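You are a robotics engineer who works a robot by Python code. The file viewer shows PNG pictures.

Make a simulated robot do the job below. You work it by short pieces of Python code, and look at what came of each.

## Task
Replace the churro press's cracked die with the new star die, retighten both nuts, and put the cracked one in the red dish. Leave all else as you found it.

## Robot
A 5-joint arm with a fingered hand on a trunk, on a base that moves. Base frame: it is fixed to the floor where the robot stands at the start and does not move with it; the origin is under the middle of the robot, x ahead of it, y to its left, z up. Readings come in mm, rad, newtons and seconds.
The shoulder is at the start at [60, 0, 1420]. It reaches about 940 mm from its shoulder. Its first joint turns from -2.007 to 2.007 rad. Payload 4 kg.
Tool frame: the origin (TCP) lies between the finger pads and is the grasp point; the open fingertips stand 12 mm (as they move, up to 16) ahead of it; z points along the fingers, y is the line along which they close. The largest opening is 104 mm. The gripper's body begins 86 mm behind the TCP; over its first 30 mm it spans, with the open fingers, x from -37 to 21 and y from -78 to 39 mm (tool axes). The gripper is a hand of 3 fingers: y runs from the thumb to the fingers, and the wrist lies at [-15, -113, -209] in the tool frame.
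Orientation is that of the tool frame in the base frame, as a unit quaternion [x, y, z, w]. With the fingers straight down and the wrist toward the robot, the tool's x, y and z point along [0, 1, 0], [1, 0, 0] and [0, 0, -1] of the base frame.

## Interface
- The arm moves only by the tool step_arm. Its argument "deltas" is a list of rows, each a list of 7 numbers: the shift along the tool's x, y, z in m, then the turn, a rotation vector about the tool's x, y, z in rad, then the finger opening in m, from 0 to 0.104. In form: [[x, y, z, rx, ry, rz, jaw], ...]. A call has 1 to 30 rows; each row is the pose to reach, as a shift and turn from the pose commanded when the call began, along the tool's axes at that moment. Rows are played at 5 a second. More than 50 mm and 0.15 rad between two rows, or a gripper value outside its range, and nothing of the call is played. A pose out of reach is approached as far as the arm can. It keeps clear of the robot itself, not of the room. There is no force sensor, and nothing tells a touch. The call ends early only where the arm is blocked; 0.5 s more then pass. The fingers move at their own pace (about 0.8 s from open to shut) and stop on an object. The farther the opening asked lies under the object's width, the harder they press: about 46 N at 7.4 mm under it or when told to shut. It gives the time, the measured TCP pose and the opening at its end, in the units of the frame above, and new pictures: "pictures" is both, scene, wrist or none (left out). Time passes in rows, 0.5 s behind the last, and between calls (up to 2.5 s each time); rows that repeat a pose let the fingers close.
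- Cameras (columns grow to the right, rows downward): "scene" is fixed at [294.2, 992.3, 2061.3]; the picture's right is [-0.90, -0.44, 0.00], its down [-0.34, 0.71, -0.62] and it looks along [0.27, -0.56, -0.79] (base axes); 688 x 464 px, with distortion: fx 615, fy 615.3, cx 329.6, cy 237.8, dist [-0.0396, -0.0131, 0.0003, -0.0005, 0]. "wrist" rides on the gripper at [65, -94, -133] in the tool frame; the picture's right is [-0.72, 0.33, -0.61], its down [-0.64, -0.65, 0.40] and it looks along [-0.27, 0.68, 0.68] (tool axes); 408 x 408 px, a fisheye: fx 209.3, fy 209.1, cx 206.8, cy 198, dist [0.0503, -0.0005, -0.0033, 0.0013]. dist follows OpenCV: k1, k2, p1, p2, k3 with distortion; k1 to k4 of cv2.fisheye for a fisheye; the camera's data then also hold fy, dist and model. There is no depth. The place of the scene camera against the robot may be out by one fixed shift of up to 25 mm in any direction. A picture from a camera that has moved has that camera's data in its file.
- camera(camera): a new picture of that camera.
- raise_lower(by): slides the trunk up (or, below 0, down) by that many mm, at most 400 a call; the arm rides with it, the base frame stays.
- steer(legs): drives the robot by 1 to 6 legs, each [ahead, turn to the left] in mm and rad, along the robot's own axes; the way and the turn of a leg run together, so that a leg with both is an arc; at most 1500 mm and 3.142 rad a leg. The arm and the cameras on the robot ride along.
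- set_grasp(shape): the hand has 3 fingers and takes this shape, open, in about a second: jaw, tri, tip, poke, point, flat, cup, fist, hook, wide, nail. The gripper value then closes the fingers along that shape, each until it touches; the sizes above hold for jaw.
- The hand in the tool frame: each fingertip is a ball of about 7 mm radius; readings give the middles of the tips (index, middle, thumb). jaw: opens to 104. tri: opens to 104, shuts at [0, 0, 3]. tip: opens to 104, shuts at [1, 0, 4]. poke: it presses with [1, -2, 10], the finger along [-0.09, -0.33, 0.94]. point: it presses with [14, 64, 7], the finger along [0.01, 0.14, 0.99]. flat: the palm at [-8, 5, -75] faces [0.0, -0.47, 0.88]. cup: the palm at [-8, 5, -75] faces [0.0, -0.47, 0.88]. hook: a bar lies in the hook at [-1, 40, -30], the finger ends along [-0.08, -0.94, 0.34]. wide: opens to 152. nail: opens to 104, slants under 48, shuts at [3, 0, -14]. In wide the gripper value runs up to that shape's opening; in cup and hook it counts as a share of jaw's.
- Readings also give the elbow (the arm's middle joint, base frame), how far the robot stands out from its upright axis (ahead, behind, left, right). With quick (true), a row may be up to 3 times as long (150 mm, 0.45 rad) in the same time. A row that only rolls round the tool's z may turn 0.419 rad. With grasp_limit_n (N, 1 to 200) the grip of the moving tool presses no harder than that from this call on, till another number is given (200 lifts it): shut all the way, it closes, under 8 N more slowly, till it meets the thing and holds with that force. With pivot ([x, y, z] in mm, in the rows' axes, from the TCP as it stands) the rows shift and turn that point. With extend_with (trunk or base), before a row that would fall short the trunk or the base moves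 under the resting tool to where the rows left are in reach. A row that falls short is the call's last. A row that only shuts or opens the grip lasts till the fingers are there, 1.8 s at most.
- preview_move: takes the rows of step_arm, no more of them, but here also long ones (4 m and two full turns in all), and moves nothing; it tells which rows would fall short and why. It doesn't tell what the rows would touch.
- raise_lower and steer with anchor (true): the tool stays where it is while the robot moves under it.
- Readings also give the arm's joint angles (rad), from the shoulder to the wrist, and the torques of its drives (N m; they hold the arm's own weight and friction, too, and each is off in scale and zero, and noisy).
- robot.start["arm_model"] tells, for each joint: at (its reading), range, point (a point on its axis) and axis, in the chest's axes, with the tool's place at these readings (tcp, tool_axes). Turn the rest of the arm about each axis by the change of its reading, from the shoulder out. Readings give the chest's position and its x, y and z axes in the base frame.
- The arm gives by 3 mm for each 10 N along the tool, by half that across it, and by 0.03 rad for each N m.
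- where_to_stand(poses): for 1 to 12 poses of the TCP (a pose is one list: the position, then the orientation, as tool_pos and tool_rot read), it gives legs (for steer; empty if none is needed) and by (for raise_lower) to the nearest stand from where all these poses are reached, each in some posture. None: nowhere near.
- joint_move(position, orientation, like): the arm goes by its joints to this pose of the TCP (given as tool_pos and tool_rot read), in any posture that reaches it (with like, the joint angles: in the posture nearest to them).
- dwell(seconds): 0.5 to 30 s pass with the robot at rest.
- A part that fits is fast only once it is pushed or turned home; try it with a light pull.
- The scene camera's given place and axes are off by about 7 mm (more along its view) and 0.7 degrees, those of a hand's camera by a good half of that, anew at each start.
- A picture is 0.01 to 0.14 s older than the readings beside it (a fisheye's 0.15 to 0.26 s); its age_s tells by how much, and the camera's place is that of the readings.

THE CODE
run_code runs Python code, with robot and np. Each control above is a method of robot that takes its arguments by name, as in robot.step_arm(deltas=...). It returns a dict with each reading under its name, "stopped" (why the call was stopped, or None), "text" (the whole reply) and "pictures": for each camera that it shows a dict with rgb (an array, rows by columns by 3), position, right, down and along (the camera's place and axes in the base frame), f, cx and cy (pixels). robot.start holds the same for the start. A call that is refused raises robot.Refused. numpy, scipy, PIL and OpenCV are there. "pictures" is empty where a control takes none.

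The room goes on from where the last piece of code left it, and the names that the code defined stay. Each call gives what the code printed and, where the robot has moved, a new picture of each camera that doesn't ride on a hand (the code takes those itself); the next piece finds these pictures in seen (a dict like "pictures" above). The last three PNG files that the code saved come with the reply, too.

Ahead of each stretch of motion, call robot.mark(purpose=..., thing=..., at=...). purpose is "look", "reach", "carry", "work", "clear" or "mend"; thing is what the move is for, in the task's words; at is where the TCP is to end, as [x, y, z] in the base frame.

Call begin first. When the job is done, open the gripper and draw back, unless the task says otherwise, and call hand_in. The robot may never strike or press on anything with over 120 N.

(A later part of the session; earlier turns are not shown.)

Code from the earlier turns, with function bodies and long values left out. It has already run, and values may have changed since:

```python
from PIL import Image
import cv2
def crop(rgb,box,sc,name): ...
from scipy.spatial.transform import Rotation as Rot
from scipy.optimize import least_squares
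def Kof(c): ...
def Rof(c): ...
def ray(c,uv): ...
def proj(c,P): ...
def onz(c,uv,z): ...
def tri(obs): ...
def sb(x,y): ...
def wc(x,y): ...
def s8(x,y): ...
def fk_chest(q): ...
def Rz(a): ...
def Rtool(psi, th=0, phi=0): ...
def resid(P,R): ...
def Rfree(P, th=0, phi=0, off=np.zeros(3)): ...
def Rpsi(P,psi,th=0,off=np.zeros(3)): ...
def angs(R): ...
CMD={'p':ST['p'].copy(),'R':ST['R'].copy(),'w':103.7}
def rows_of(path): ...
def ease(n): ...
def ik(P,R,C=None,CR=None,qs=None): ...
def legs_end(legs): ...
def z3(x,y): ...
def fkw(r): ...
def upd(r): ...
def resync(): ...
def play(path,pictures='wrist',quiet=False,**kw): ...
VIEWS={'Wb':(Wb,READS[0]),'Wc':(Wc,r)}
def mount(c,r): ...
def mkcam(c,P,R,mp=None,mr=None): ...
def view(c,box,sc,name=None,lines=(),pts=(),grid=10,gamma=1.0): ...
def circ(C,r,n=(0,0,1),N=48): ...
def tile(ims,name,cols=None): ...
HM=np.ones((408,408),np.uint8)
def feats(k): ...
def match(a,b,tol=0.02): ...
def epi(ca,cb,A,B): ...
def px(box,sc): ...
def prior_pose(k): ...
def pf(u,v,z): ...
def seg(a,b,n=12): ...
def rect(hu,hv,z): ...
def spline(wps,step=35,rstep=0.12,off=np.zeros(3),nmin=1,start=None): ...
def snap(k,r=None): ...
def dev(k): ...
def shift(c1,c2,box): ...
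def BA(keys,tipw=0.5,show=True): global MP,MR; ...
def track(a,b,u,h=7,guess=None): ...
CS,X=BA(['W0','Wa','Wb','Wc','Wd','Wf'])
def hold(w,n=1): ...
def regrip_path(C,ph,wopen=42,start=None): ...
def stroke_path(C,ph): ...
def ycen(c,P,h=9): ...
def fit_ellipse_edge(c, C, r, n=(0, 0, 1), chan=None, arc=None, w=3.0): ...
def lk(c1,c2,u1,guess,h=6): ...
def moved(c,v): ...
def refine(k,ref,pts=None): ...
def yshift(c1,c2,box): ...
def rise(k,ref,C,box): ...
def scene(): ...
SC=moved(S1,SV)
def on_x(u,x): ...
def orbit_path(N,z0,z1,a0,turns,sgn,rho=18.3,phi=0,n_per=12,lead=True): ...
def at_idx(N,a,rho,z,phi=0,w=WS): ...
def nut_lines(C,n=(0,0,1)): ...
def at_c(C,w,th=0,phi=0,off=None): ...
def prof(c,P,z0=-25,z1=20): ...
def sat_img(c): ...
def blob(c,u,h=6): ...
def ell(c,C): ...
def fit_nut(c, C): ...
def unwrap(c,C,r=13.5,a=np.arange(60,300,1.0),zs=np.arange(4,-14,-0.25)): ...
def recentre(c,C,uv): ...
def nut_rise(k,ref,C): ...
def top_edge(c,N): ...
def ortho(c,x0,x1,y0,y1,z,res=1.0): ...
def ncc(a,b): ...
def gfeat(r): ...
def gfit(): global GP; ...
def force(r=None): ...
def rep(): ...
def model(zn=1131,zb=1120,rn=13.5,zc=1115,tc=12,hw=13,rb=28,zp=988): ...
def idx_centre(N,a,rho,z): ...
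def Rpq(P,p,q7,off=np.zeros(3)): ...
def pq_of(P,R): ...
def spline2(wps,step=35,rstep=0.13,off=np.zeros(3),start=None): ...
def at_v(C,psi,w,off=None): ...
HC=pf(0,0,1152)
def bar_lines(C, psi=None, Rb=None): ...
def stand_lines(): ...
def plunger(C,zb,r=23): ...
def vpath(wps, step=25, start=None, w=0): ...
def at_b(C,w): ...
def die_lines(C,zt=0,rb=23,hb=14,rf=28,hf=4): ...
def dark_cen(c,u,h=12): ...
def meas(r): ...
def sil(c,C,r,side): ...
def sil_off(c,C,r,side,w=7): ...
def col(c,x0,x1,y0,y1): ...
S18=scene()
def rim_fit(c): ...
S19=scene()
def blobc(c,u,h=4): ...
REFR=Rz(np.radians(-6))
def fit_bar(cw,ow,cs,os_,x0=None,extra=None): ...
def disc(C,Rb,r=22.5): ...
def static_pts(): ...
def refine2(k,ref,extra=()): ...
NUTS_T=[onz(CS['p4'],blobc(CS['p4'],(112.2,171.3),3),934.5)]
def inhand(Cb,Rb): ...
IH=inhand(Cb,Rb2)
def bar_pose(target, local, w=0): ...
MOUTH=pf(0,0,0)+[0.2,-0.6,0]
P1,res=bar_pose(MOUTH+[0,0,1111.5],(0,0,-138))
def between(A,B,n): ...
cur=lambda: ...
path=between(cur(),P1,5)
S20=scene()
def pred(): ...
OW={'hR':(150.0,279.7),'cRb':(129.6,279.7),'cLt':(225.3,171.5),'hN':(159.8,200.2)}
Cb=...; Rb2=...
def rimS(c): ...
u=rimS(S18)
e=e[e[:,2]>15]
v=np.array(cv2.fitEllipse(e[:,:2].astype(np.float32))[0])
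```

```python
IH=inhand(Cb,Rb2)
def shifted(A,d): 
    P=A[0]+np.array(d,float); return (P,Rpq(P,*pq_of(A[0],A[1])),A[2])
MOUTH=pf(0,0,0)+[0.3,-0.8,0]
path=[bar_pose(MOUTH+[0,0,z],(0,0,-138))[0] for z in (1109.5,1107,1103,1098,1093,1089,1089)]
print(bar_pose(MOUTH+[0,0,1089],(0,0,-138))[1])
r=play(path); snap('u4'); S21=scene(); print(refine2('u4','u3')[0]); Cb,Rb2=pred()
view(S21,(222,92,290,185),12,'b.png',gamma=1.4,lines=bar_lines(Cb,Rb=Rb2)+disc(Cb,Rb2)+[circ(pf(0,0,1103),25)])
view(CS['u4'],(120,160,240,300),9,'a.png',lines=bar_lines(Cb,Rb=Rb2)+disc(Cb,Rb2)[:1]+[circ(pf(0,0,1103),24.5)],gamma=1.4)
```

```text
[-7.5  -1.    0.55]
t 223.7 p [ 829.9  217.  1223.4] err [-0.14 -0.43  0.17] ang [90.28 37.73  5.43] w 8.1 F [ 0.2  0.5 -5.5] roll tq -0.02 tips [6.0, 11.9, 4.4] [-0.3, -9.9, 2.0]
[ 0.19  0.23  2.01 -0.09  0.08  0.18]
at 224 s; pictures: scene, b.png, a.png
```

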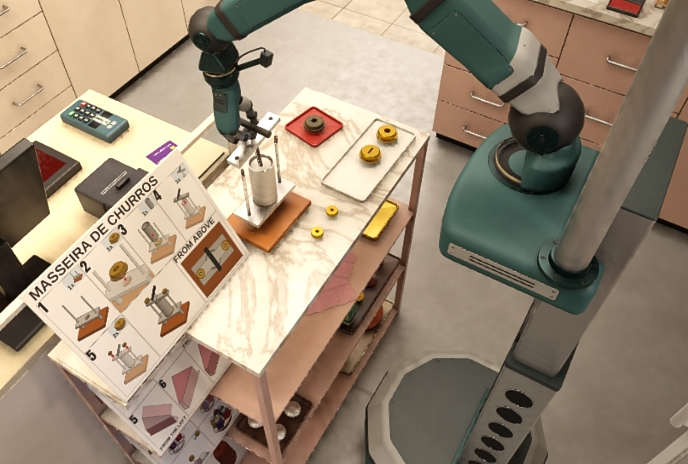

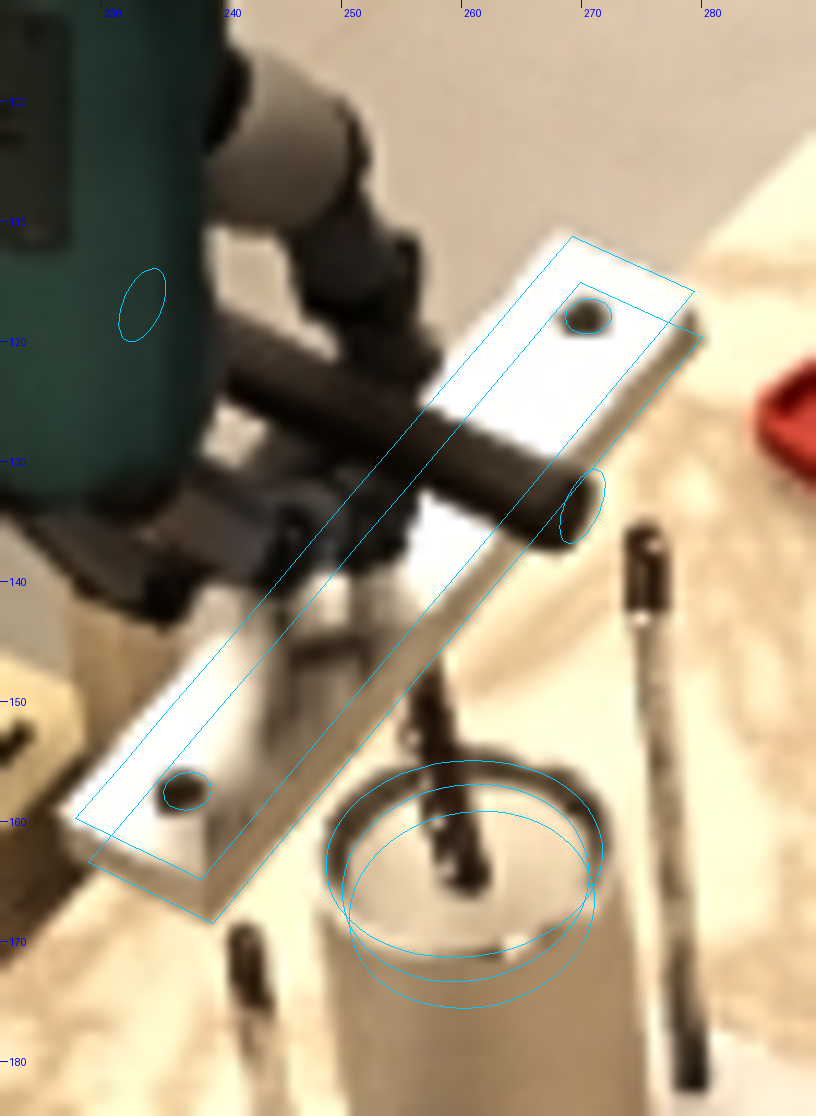

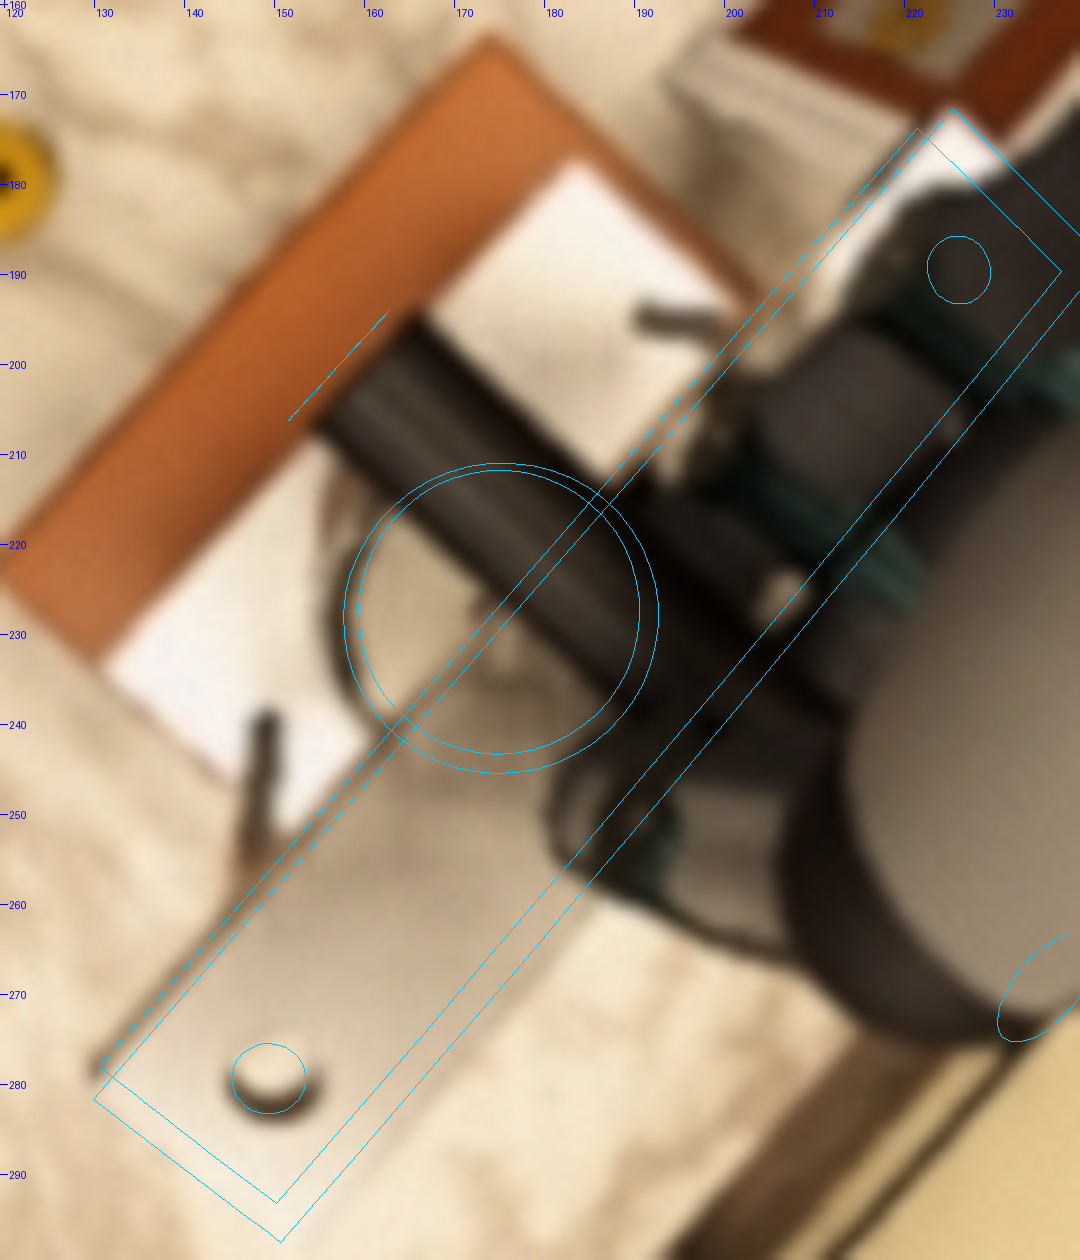

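```python
A0=cur(); print(pred()[0]-pf(0,0,0))
path=[shifted(A0,(0,dy,z-1089)) for z,dy in ((1080,-0.3),(1071,-1.5),(1064,-4),(1060,-7.5),(1058,-11),(1057,-14),(1057,-16),(1057,-16),(1057,-16))]
r=play(path,grasp_limit_n=10); snap('u5'); S22=scene(); print(refine2('u5','u4')[0]); Cb,Rb2=pred(); print(Cb)
view(S22,(222,105,295,210),11,'b.png',gamma=1.4,lines=bar_lines(Cb,np.radians(-6))+[circ(pf(0,0,1103),25),circ(pf(0,0,992),28)])
view(CS['u5'],(120,160,240,300),9,'a.png',lines=bar_lines(Cb,np.radians(-6))+stand_lines()+[circ(pf(0,0,1103),24.5)],gamma=1.4)
```

```text
[  -2.2    17.21 1225.8 ]
t 225.6 p [ 830.3  201.1 1192.9] err [-0.01 -0.47  1.29] ang [88.82 37.68  5.41] w 8.0 F [ 0.   1.6 -4.8] roll tq -0.08 tips [6.0, 11.9, 4.4] [0.0, -11.7, 2.4]
[ 0.38  0.87  1.27 -0.25 -0.07 -0.21]
[ 830.44  202.83 1193.8 ]
at 226 s; pictures: scene, b.png, a.png
```

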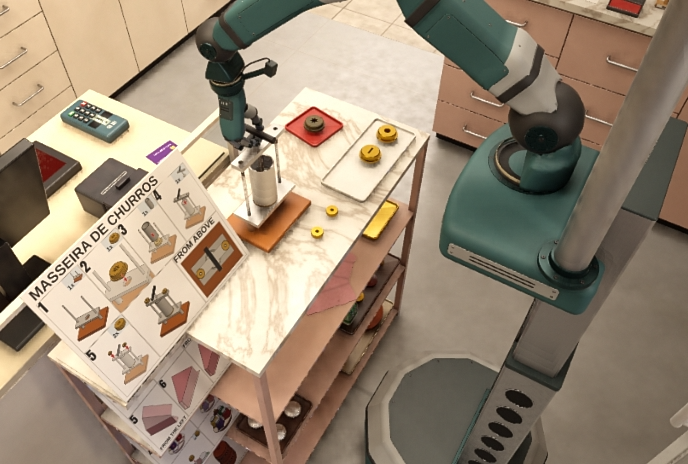

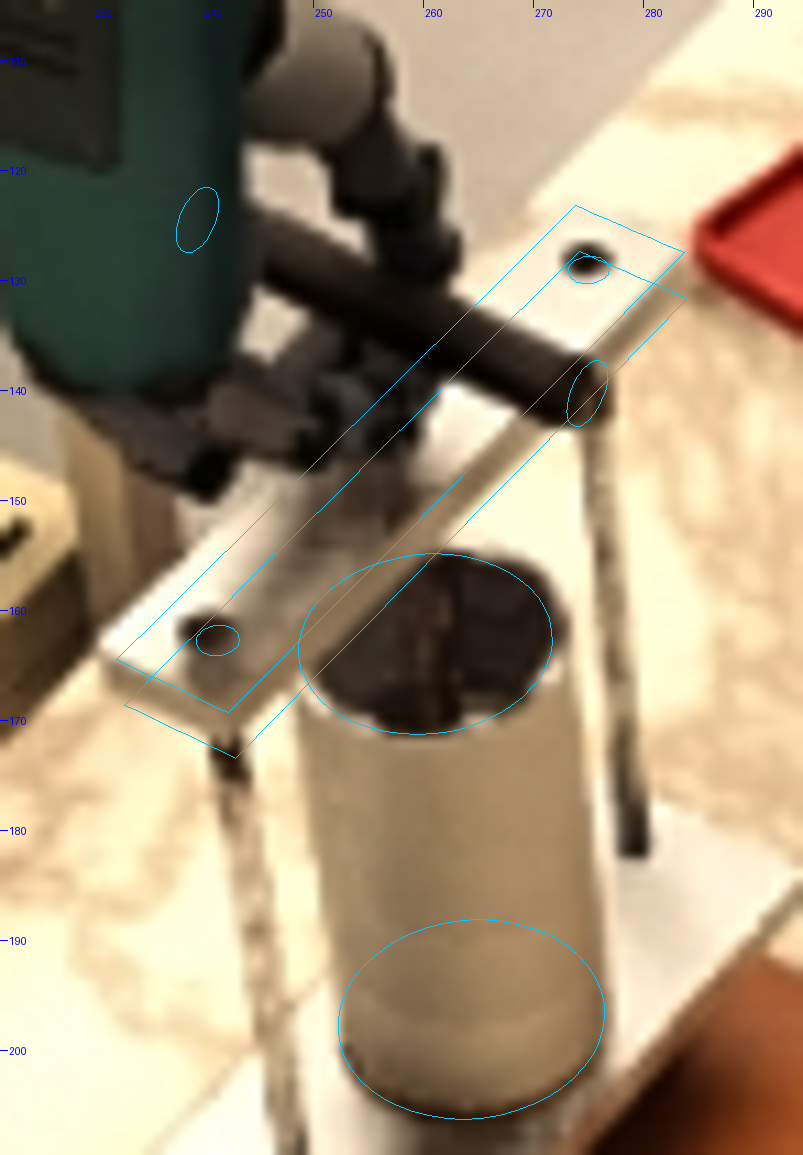

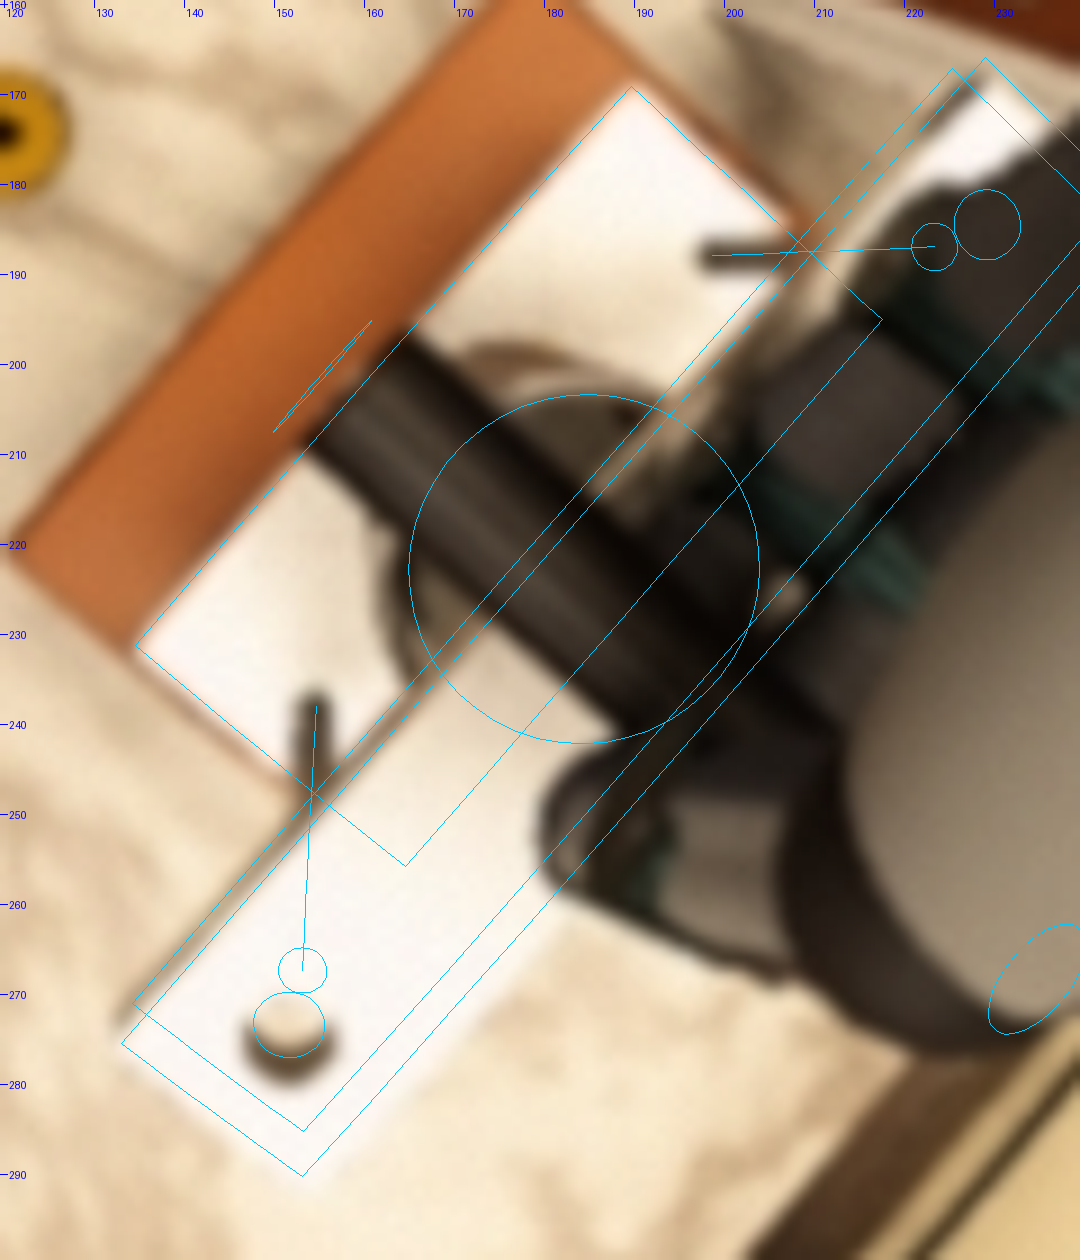

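```python
print(refine2('u5','p3')[0])
Cb,Rb2=fit_bar(CS['u5'],{'hR':(151.7,275.4),'cRb':(132.4,273.4),'cLt':(229.7,167.3),'hN':(158.2,202.3)},S22,{'hR':blobc(S22,(274.9,128),3),'hL':(239.8,162.3),'hN':(274.0,140.3)})
print('p3 for comparison'); refine2('p3','p4')
Cb3,Rb3=fit_bar(CS['p3'],{'hR':(150.2,275.3),'cRb':(131.0,275.5),'cLt':(224.2,164.6),'hN':(155.4,205.6)},S22,{'hR':(274.6,128.3),'hL':(240.4,161.7),'hN':(273.8,139.2)})
print('rod tips in scene',proj(S22,[pf(-60,0,1133.8),pf(60,0,1133.8)]))
tile([view(CS[k],(120,160,240,300),5,gamma=1.4,lines=stand_lines()) for k in ('p3','u5')],'a.png')
view(S18,(232,128,288,186),16,'b.png',gamma=1.2,lines=stand_lines())
```

```text
[ 1.32  0.35  2.32 -0.05 -0.08 -0.29]
handle [ 831.59  202.55 1194.9 ] rot deg [-0.68 -0.82 -1.02] res [-0.2  -0.7   0.49  0.46 -0.31  0.44  0.09 -0.47 -0.19  0.26  0.82 -0.72 -0.58 -0.05]
foot [   0.83   -0.65 1064.92]
hR [  -1.55    0.59 1158.51]
hL [   0.56    0.34 1157.3 ]
p3 for comparison
handle [ 831.99  201.09 1194.69] rot deg [ 0.32  0.07 -0.02] res [ 0.18  0.25  0.04 -0.34  0.46  0.08  0.66  0.1   0.05 -0.13  0.91 -0.09  0.58  0.29]
foot [  -0.78    0.18 1064.69]
hR [  -0.68   -0.34 1157.37]
hL [  -0.65   -0.35 1158.02]
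rod tips in scene [[275.18 136.39]
 [241.97 169.94]]
at 226 s; pictures: a.png, b.png
```

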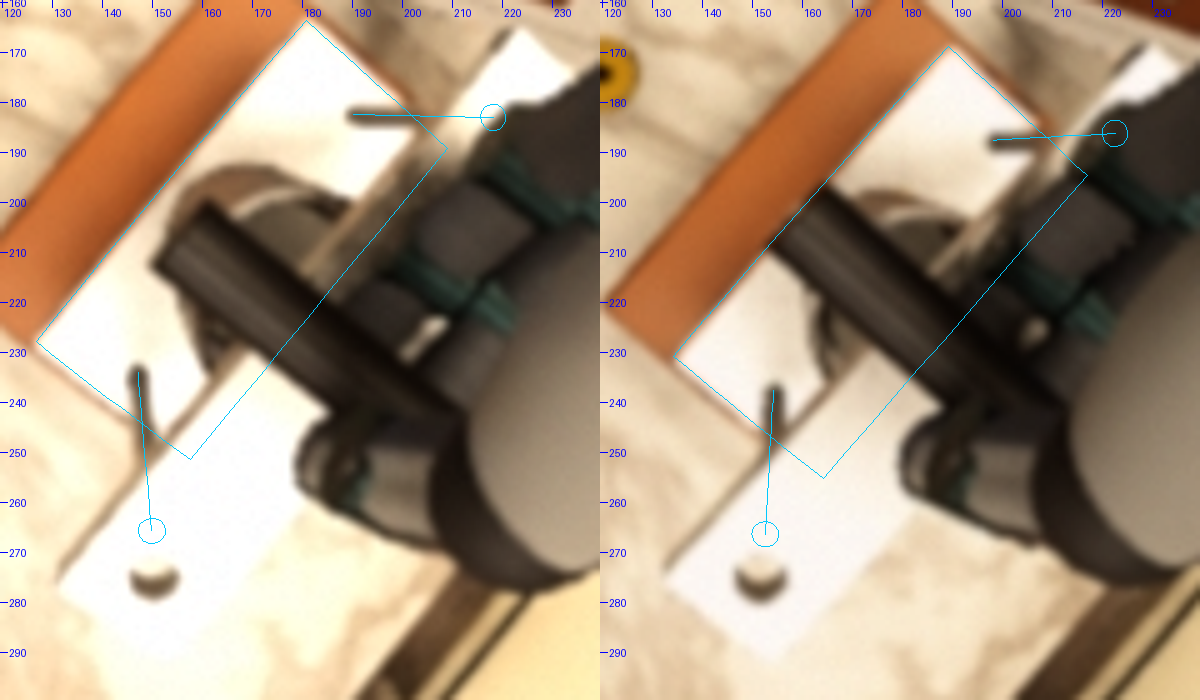

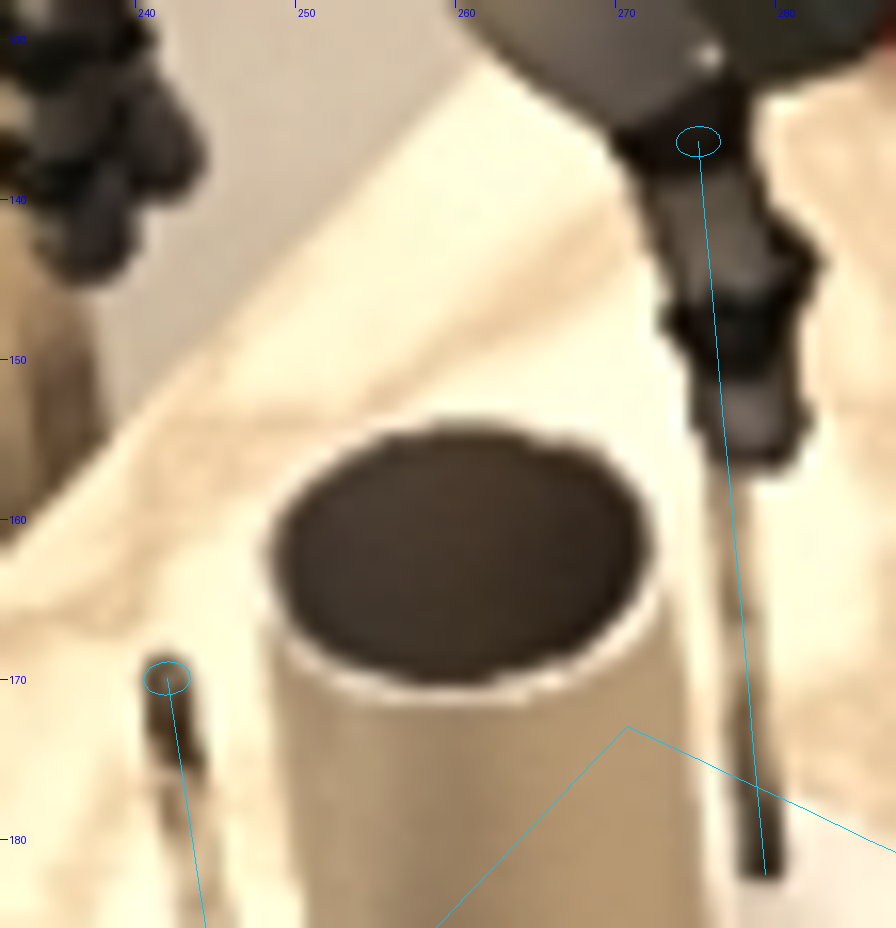

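```python
IH=inhand(Cb,Rb2)
def bar_move(dyaw,d,w=0):
    off=IH[0]+IH[1]@np.array([0,0,-43.]); tgt=A0[0]+A0[1]@off+np.array(d,float); Rt=Rz(dyaw)@A0[1]
    o=least_squares(lambda x: Rot.from_matrix(Rpq(tgt,x[0],x[1],off)@Rt.T).as_rotvec(),pq_of(A0[0],A0[1])); R=Rpq(tgt,*o.x,off); return (tgt-R@off,R,w)
A0=cur(); dy_=np.radians(1.0)
r=play([bar_move(dy_,(0,-0.8,-z)) for z in (4,8,11,14,17,19)]); snap('u6'); F=force()
if F[2]<-3:
    r=play([bar_move(dy_,(0,-0.8,-z)) for z in (25,32,38,41.5,43.5)]); snap('u7')
S23=scene(); view(S23,(222,105,295,210),11,'b.png',gamma=1.4,lines=bar_lines(HC,np.radians(-6)))
view(CS['u7'] if 'u7' in CS else CS['u6'],(120,160,240,300),9,'a.png',gamma=1.4)
```

```text
t 227.2 p [ 829.8  200.3 1174.4] err [-0.16 -0.63  1.4 ] ang [89.13 37.52  5.27] w 7.6 F [-0.1  0.5 -4.3] roll tq 0.01 tips [6.0, 11.9, 4.4] [0.0, -11.7, 2.4]
t 228.7 p [ 829.   201.5 1153.7] err [-0.39  0.55  5.1 ] ang [88.86 37.63  4.82] w 7.8 F [-0.2  1.8  6.5] roll tq -0.02 tips [6.0, 9.8, 2.8] [1.1, -10.6, 3.1]
at 229 s; pictures: scene, b.png, a.png
```

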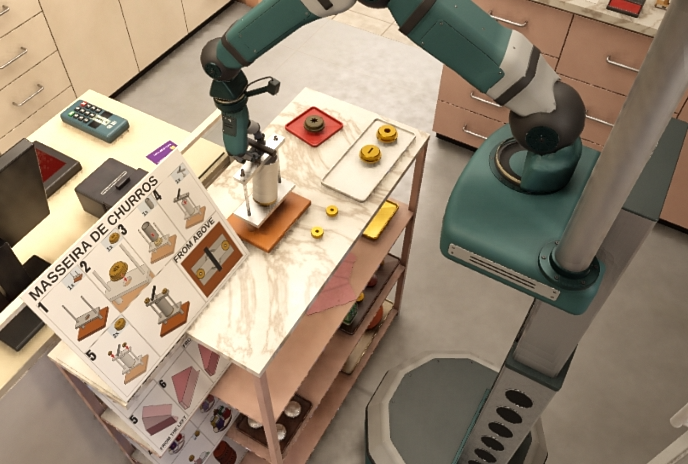

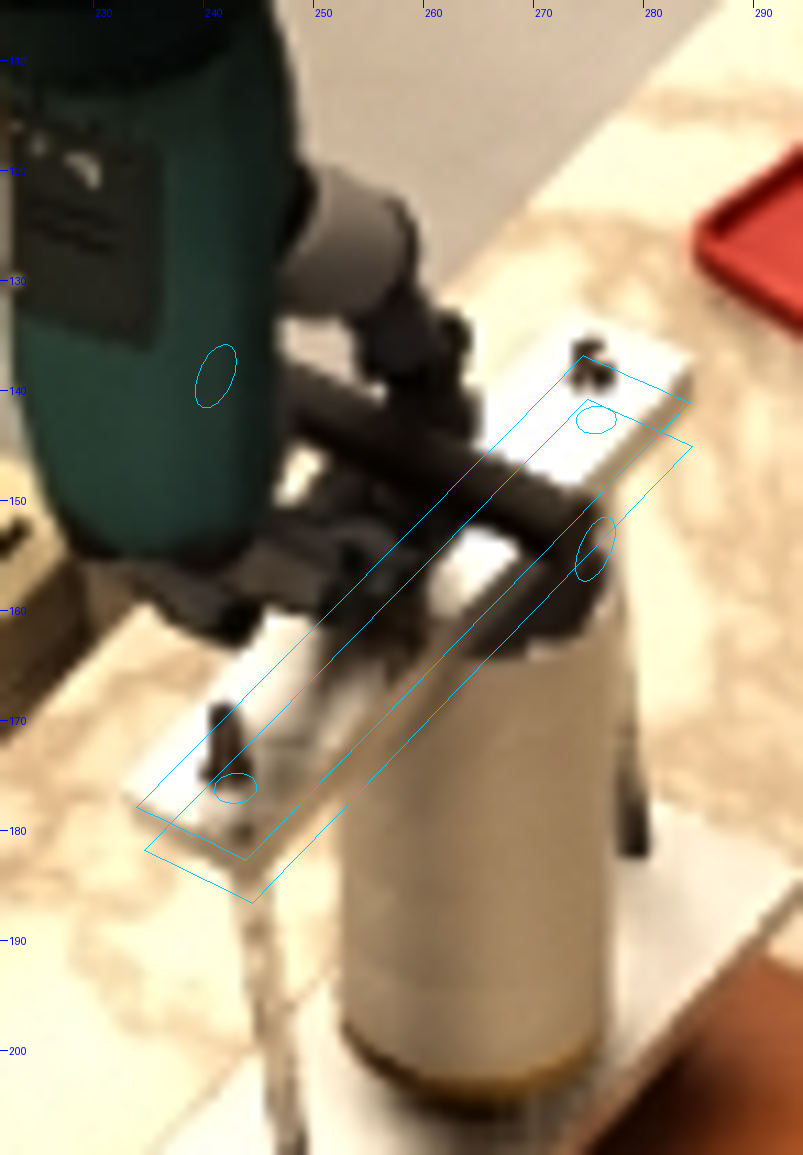

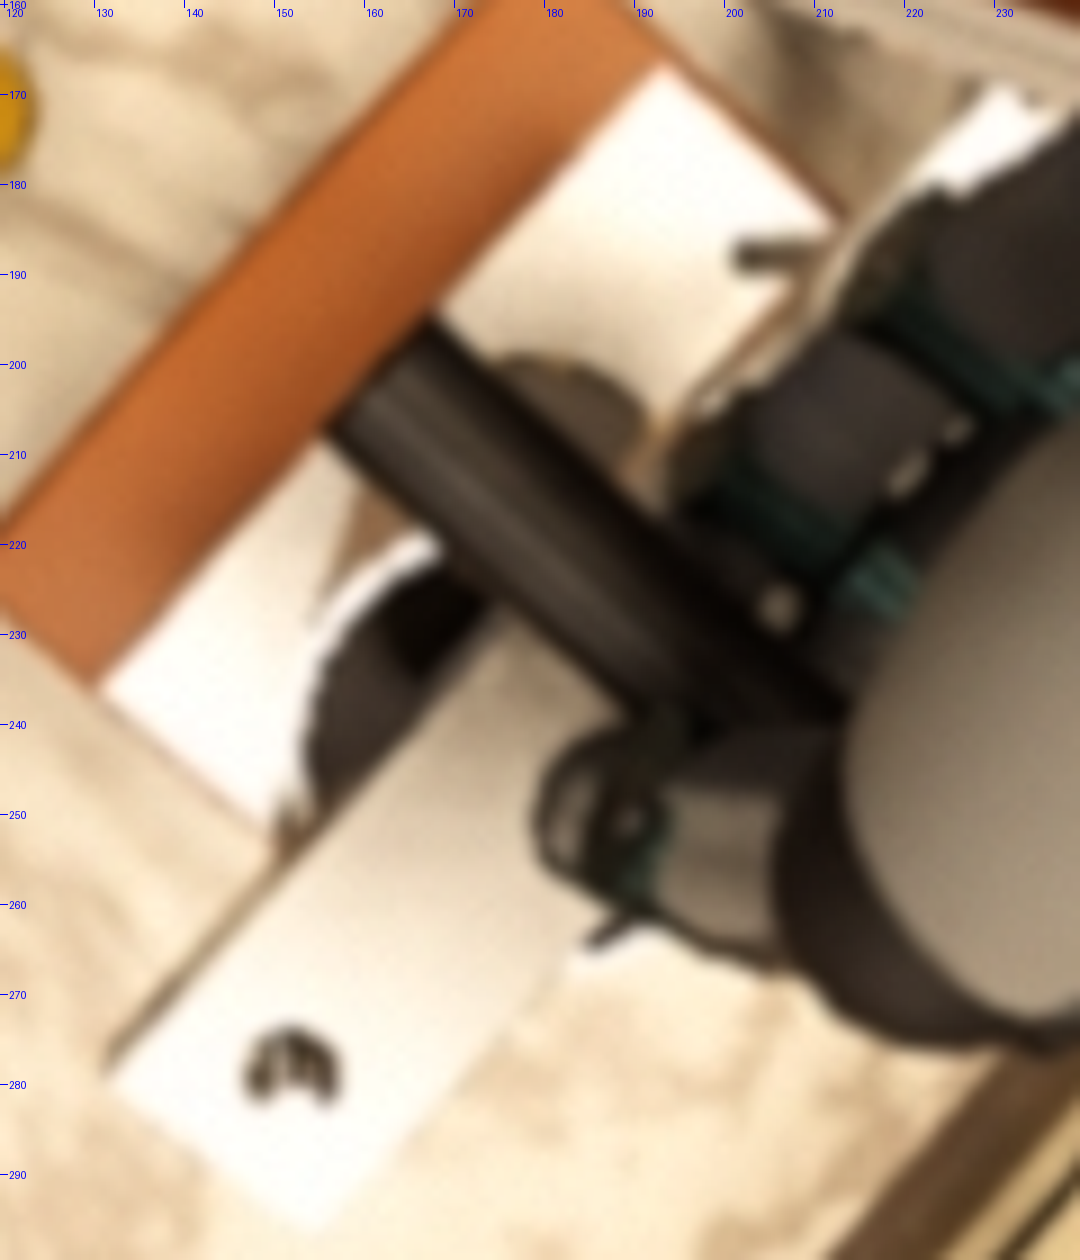

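```python
print(refine2('u6','u5')[0],refine2('u7','u6')[0])
tile([view(CS[k],(125,165,240,300),4,gamma=1.3,lines=[circ(pf(0,0,1103),24.5),circ(pf(0,0,992),28)]) for k in ('u5','u6','u7')],'a.png')
Cb,Rb2=fit_bar(CS['u7'],{'hR':(152,279),'cRb':(131.0,279.0),'cLt':(230.8,168.3),'hN':(161.3,200.4)},S23,{'hR':(275.4,138.6),'hL':(242.2,175.0),'hN':(275.0,151.8)})
print('hand says',pred()[0]-pf(0,0,0),'fit',Cb-pf(0,0,0))
view(S23,(235,140,295,215),15,'b.png',gamma=1.0,lines=[circ(pf(0,0,992),28),circ(pf(0,0,988),28),circ(pf(0,0,1103),25)])
```

```text
[ 0.1   0.02  2.4  -0.26 -0.13 -0.06] [ 0.42 -0.1   2.94  0.1  -0.24 -0.11]
handle [ 831.92  204.65 1162.06] rot deg [-4.01 -0.14 -0.43] res [-0.31 -0.3   0.6  -0.65 -0.81 -0.46 -0.14  0.43  0.07 -0.75  0.55 -1.34 -1.41  1.14]
foot [  -0.4    -6.07 1032.38]
hR [  -1.05    0.62 1129.3 ]
hL [  -0.16    0.24 1121.  ]
hand says [  -1.02    0.04 1151.4 ] fit [  -0.69    3.01 1162.06]
at 229 s; pictures: a.png, b.png
```

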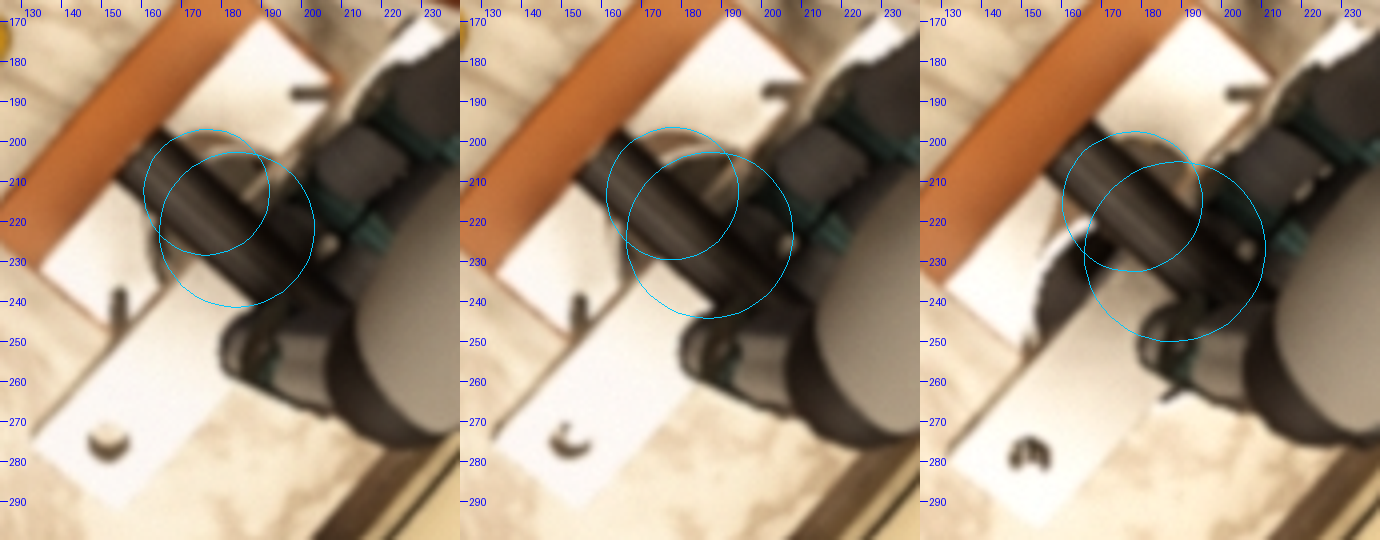

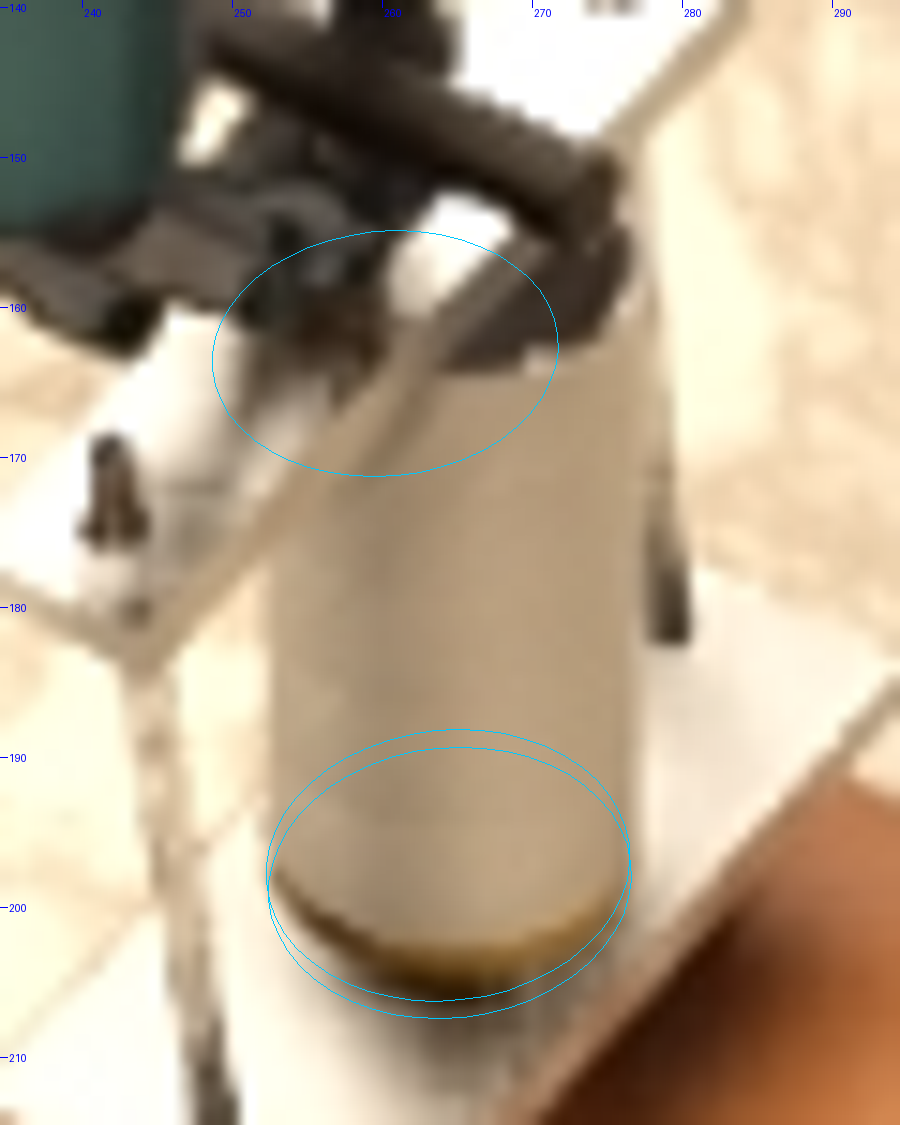

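```python
robot.mark(purpose='mend',thing='barrel tipped under the crossbar',at=[830,198,1165])
r=play([bar_move(dy_,(0,y,-z)) for y,z in ((-1.3,39),(-2.3,35),(-3.3,32),(-3.8,31),(-3.8,31),(-3.8,31))]); snap('u8'); S24=scene(); print(refine2('u8','u6')[0])
view(S24,(222,115,295,215),11,'b.png',gamma=1.2,lines=[circ(pf(0,0,992),28),circ(pf(0,0,988),28),circ(pf(0,0,1103),25)])
view(CS['u8'],(120,160,240,300),9,'a.png',gamma=1.4,lines=[circ(pf(0,0,1103),24.5),circ(pf(0,0,992),28)])
```

```text
t 230.0 p [ 829.1  198.6 1160.5] err [-0.61  0.16  0.18] ang [88.95 37.67  5.09] w 7.7 F [ 0.4  1.5 -5.7] roll tq -0.08 tips [6.5, 10.9, 4.9] [0.8, -8.8, 2.5]
[ 0.86 -0.16  1.67 -0.03 -0.32  0.12]
at 230 s; pictures: scene, b.png, a.png
```

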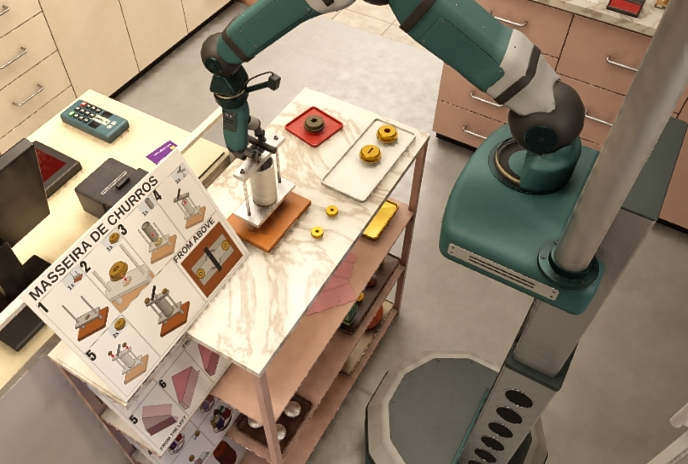

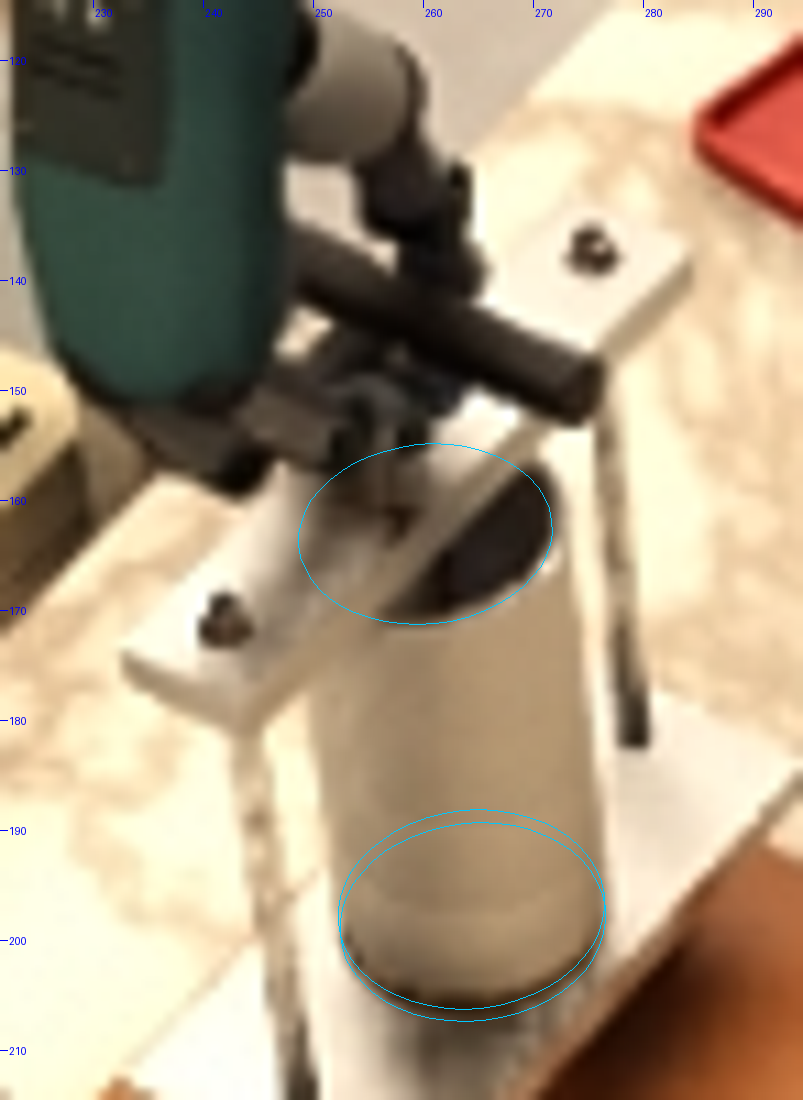

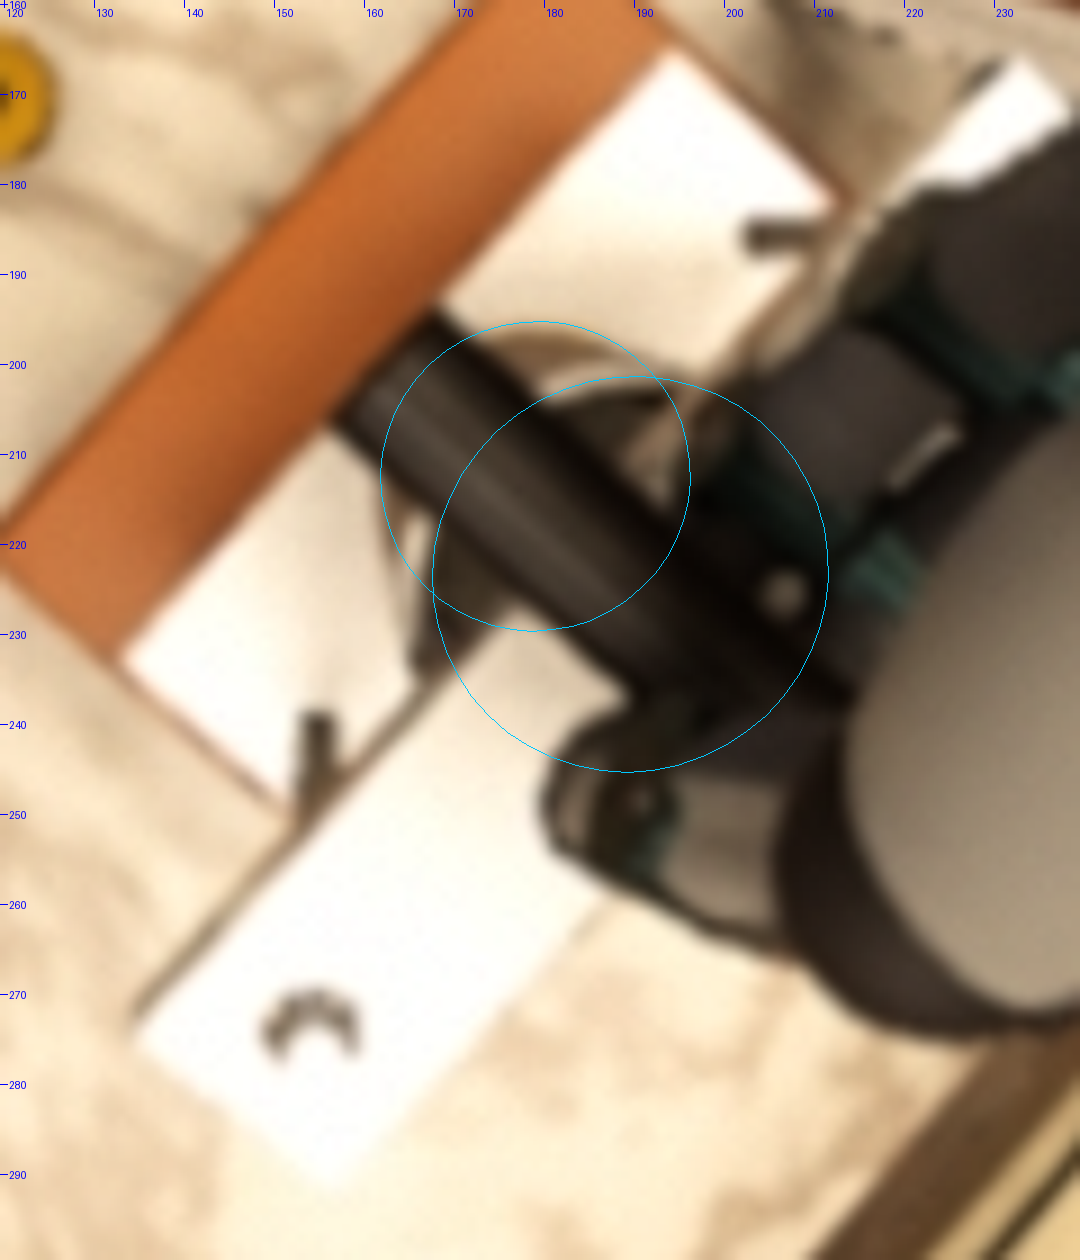

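```python
s=scene(); c=robot.camera(camera='wrist')['pictures']['wrist']
box=(215,110,315,225)
tile([view(SC,box,6),view(s,box,6)],'a.png')
Image.fromarray(c['rgb']).resize((1020,1020),Image.BICUBIC).save('b.png')
Image.fromarray(s['rgb']).resize((1376,928),Image.BICUBIC).save('c.png')
print(force())
```

```text
[ 0.36  1.48 -5.72]
at 230 s; pictures: a.png, b.png, c.png
```

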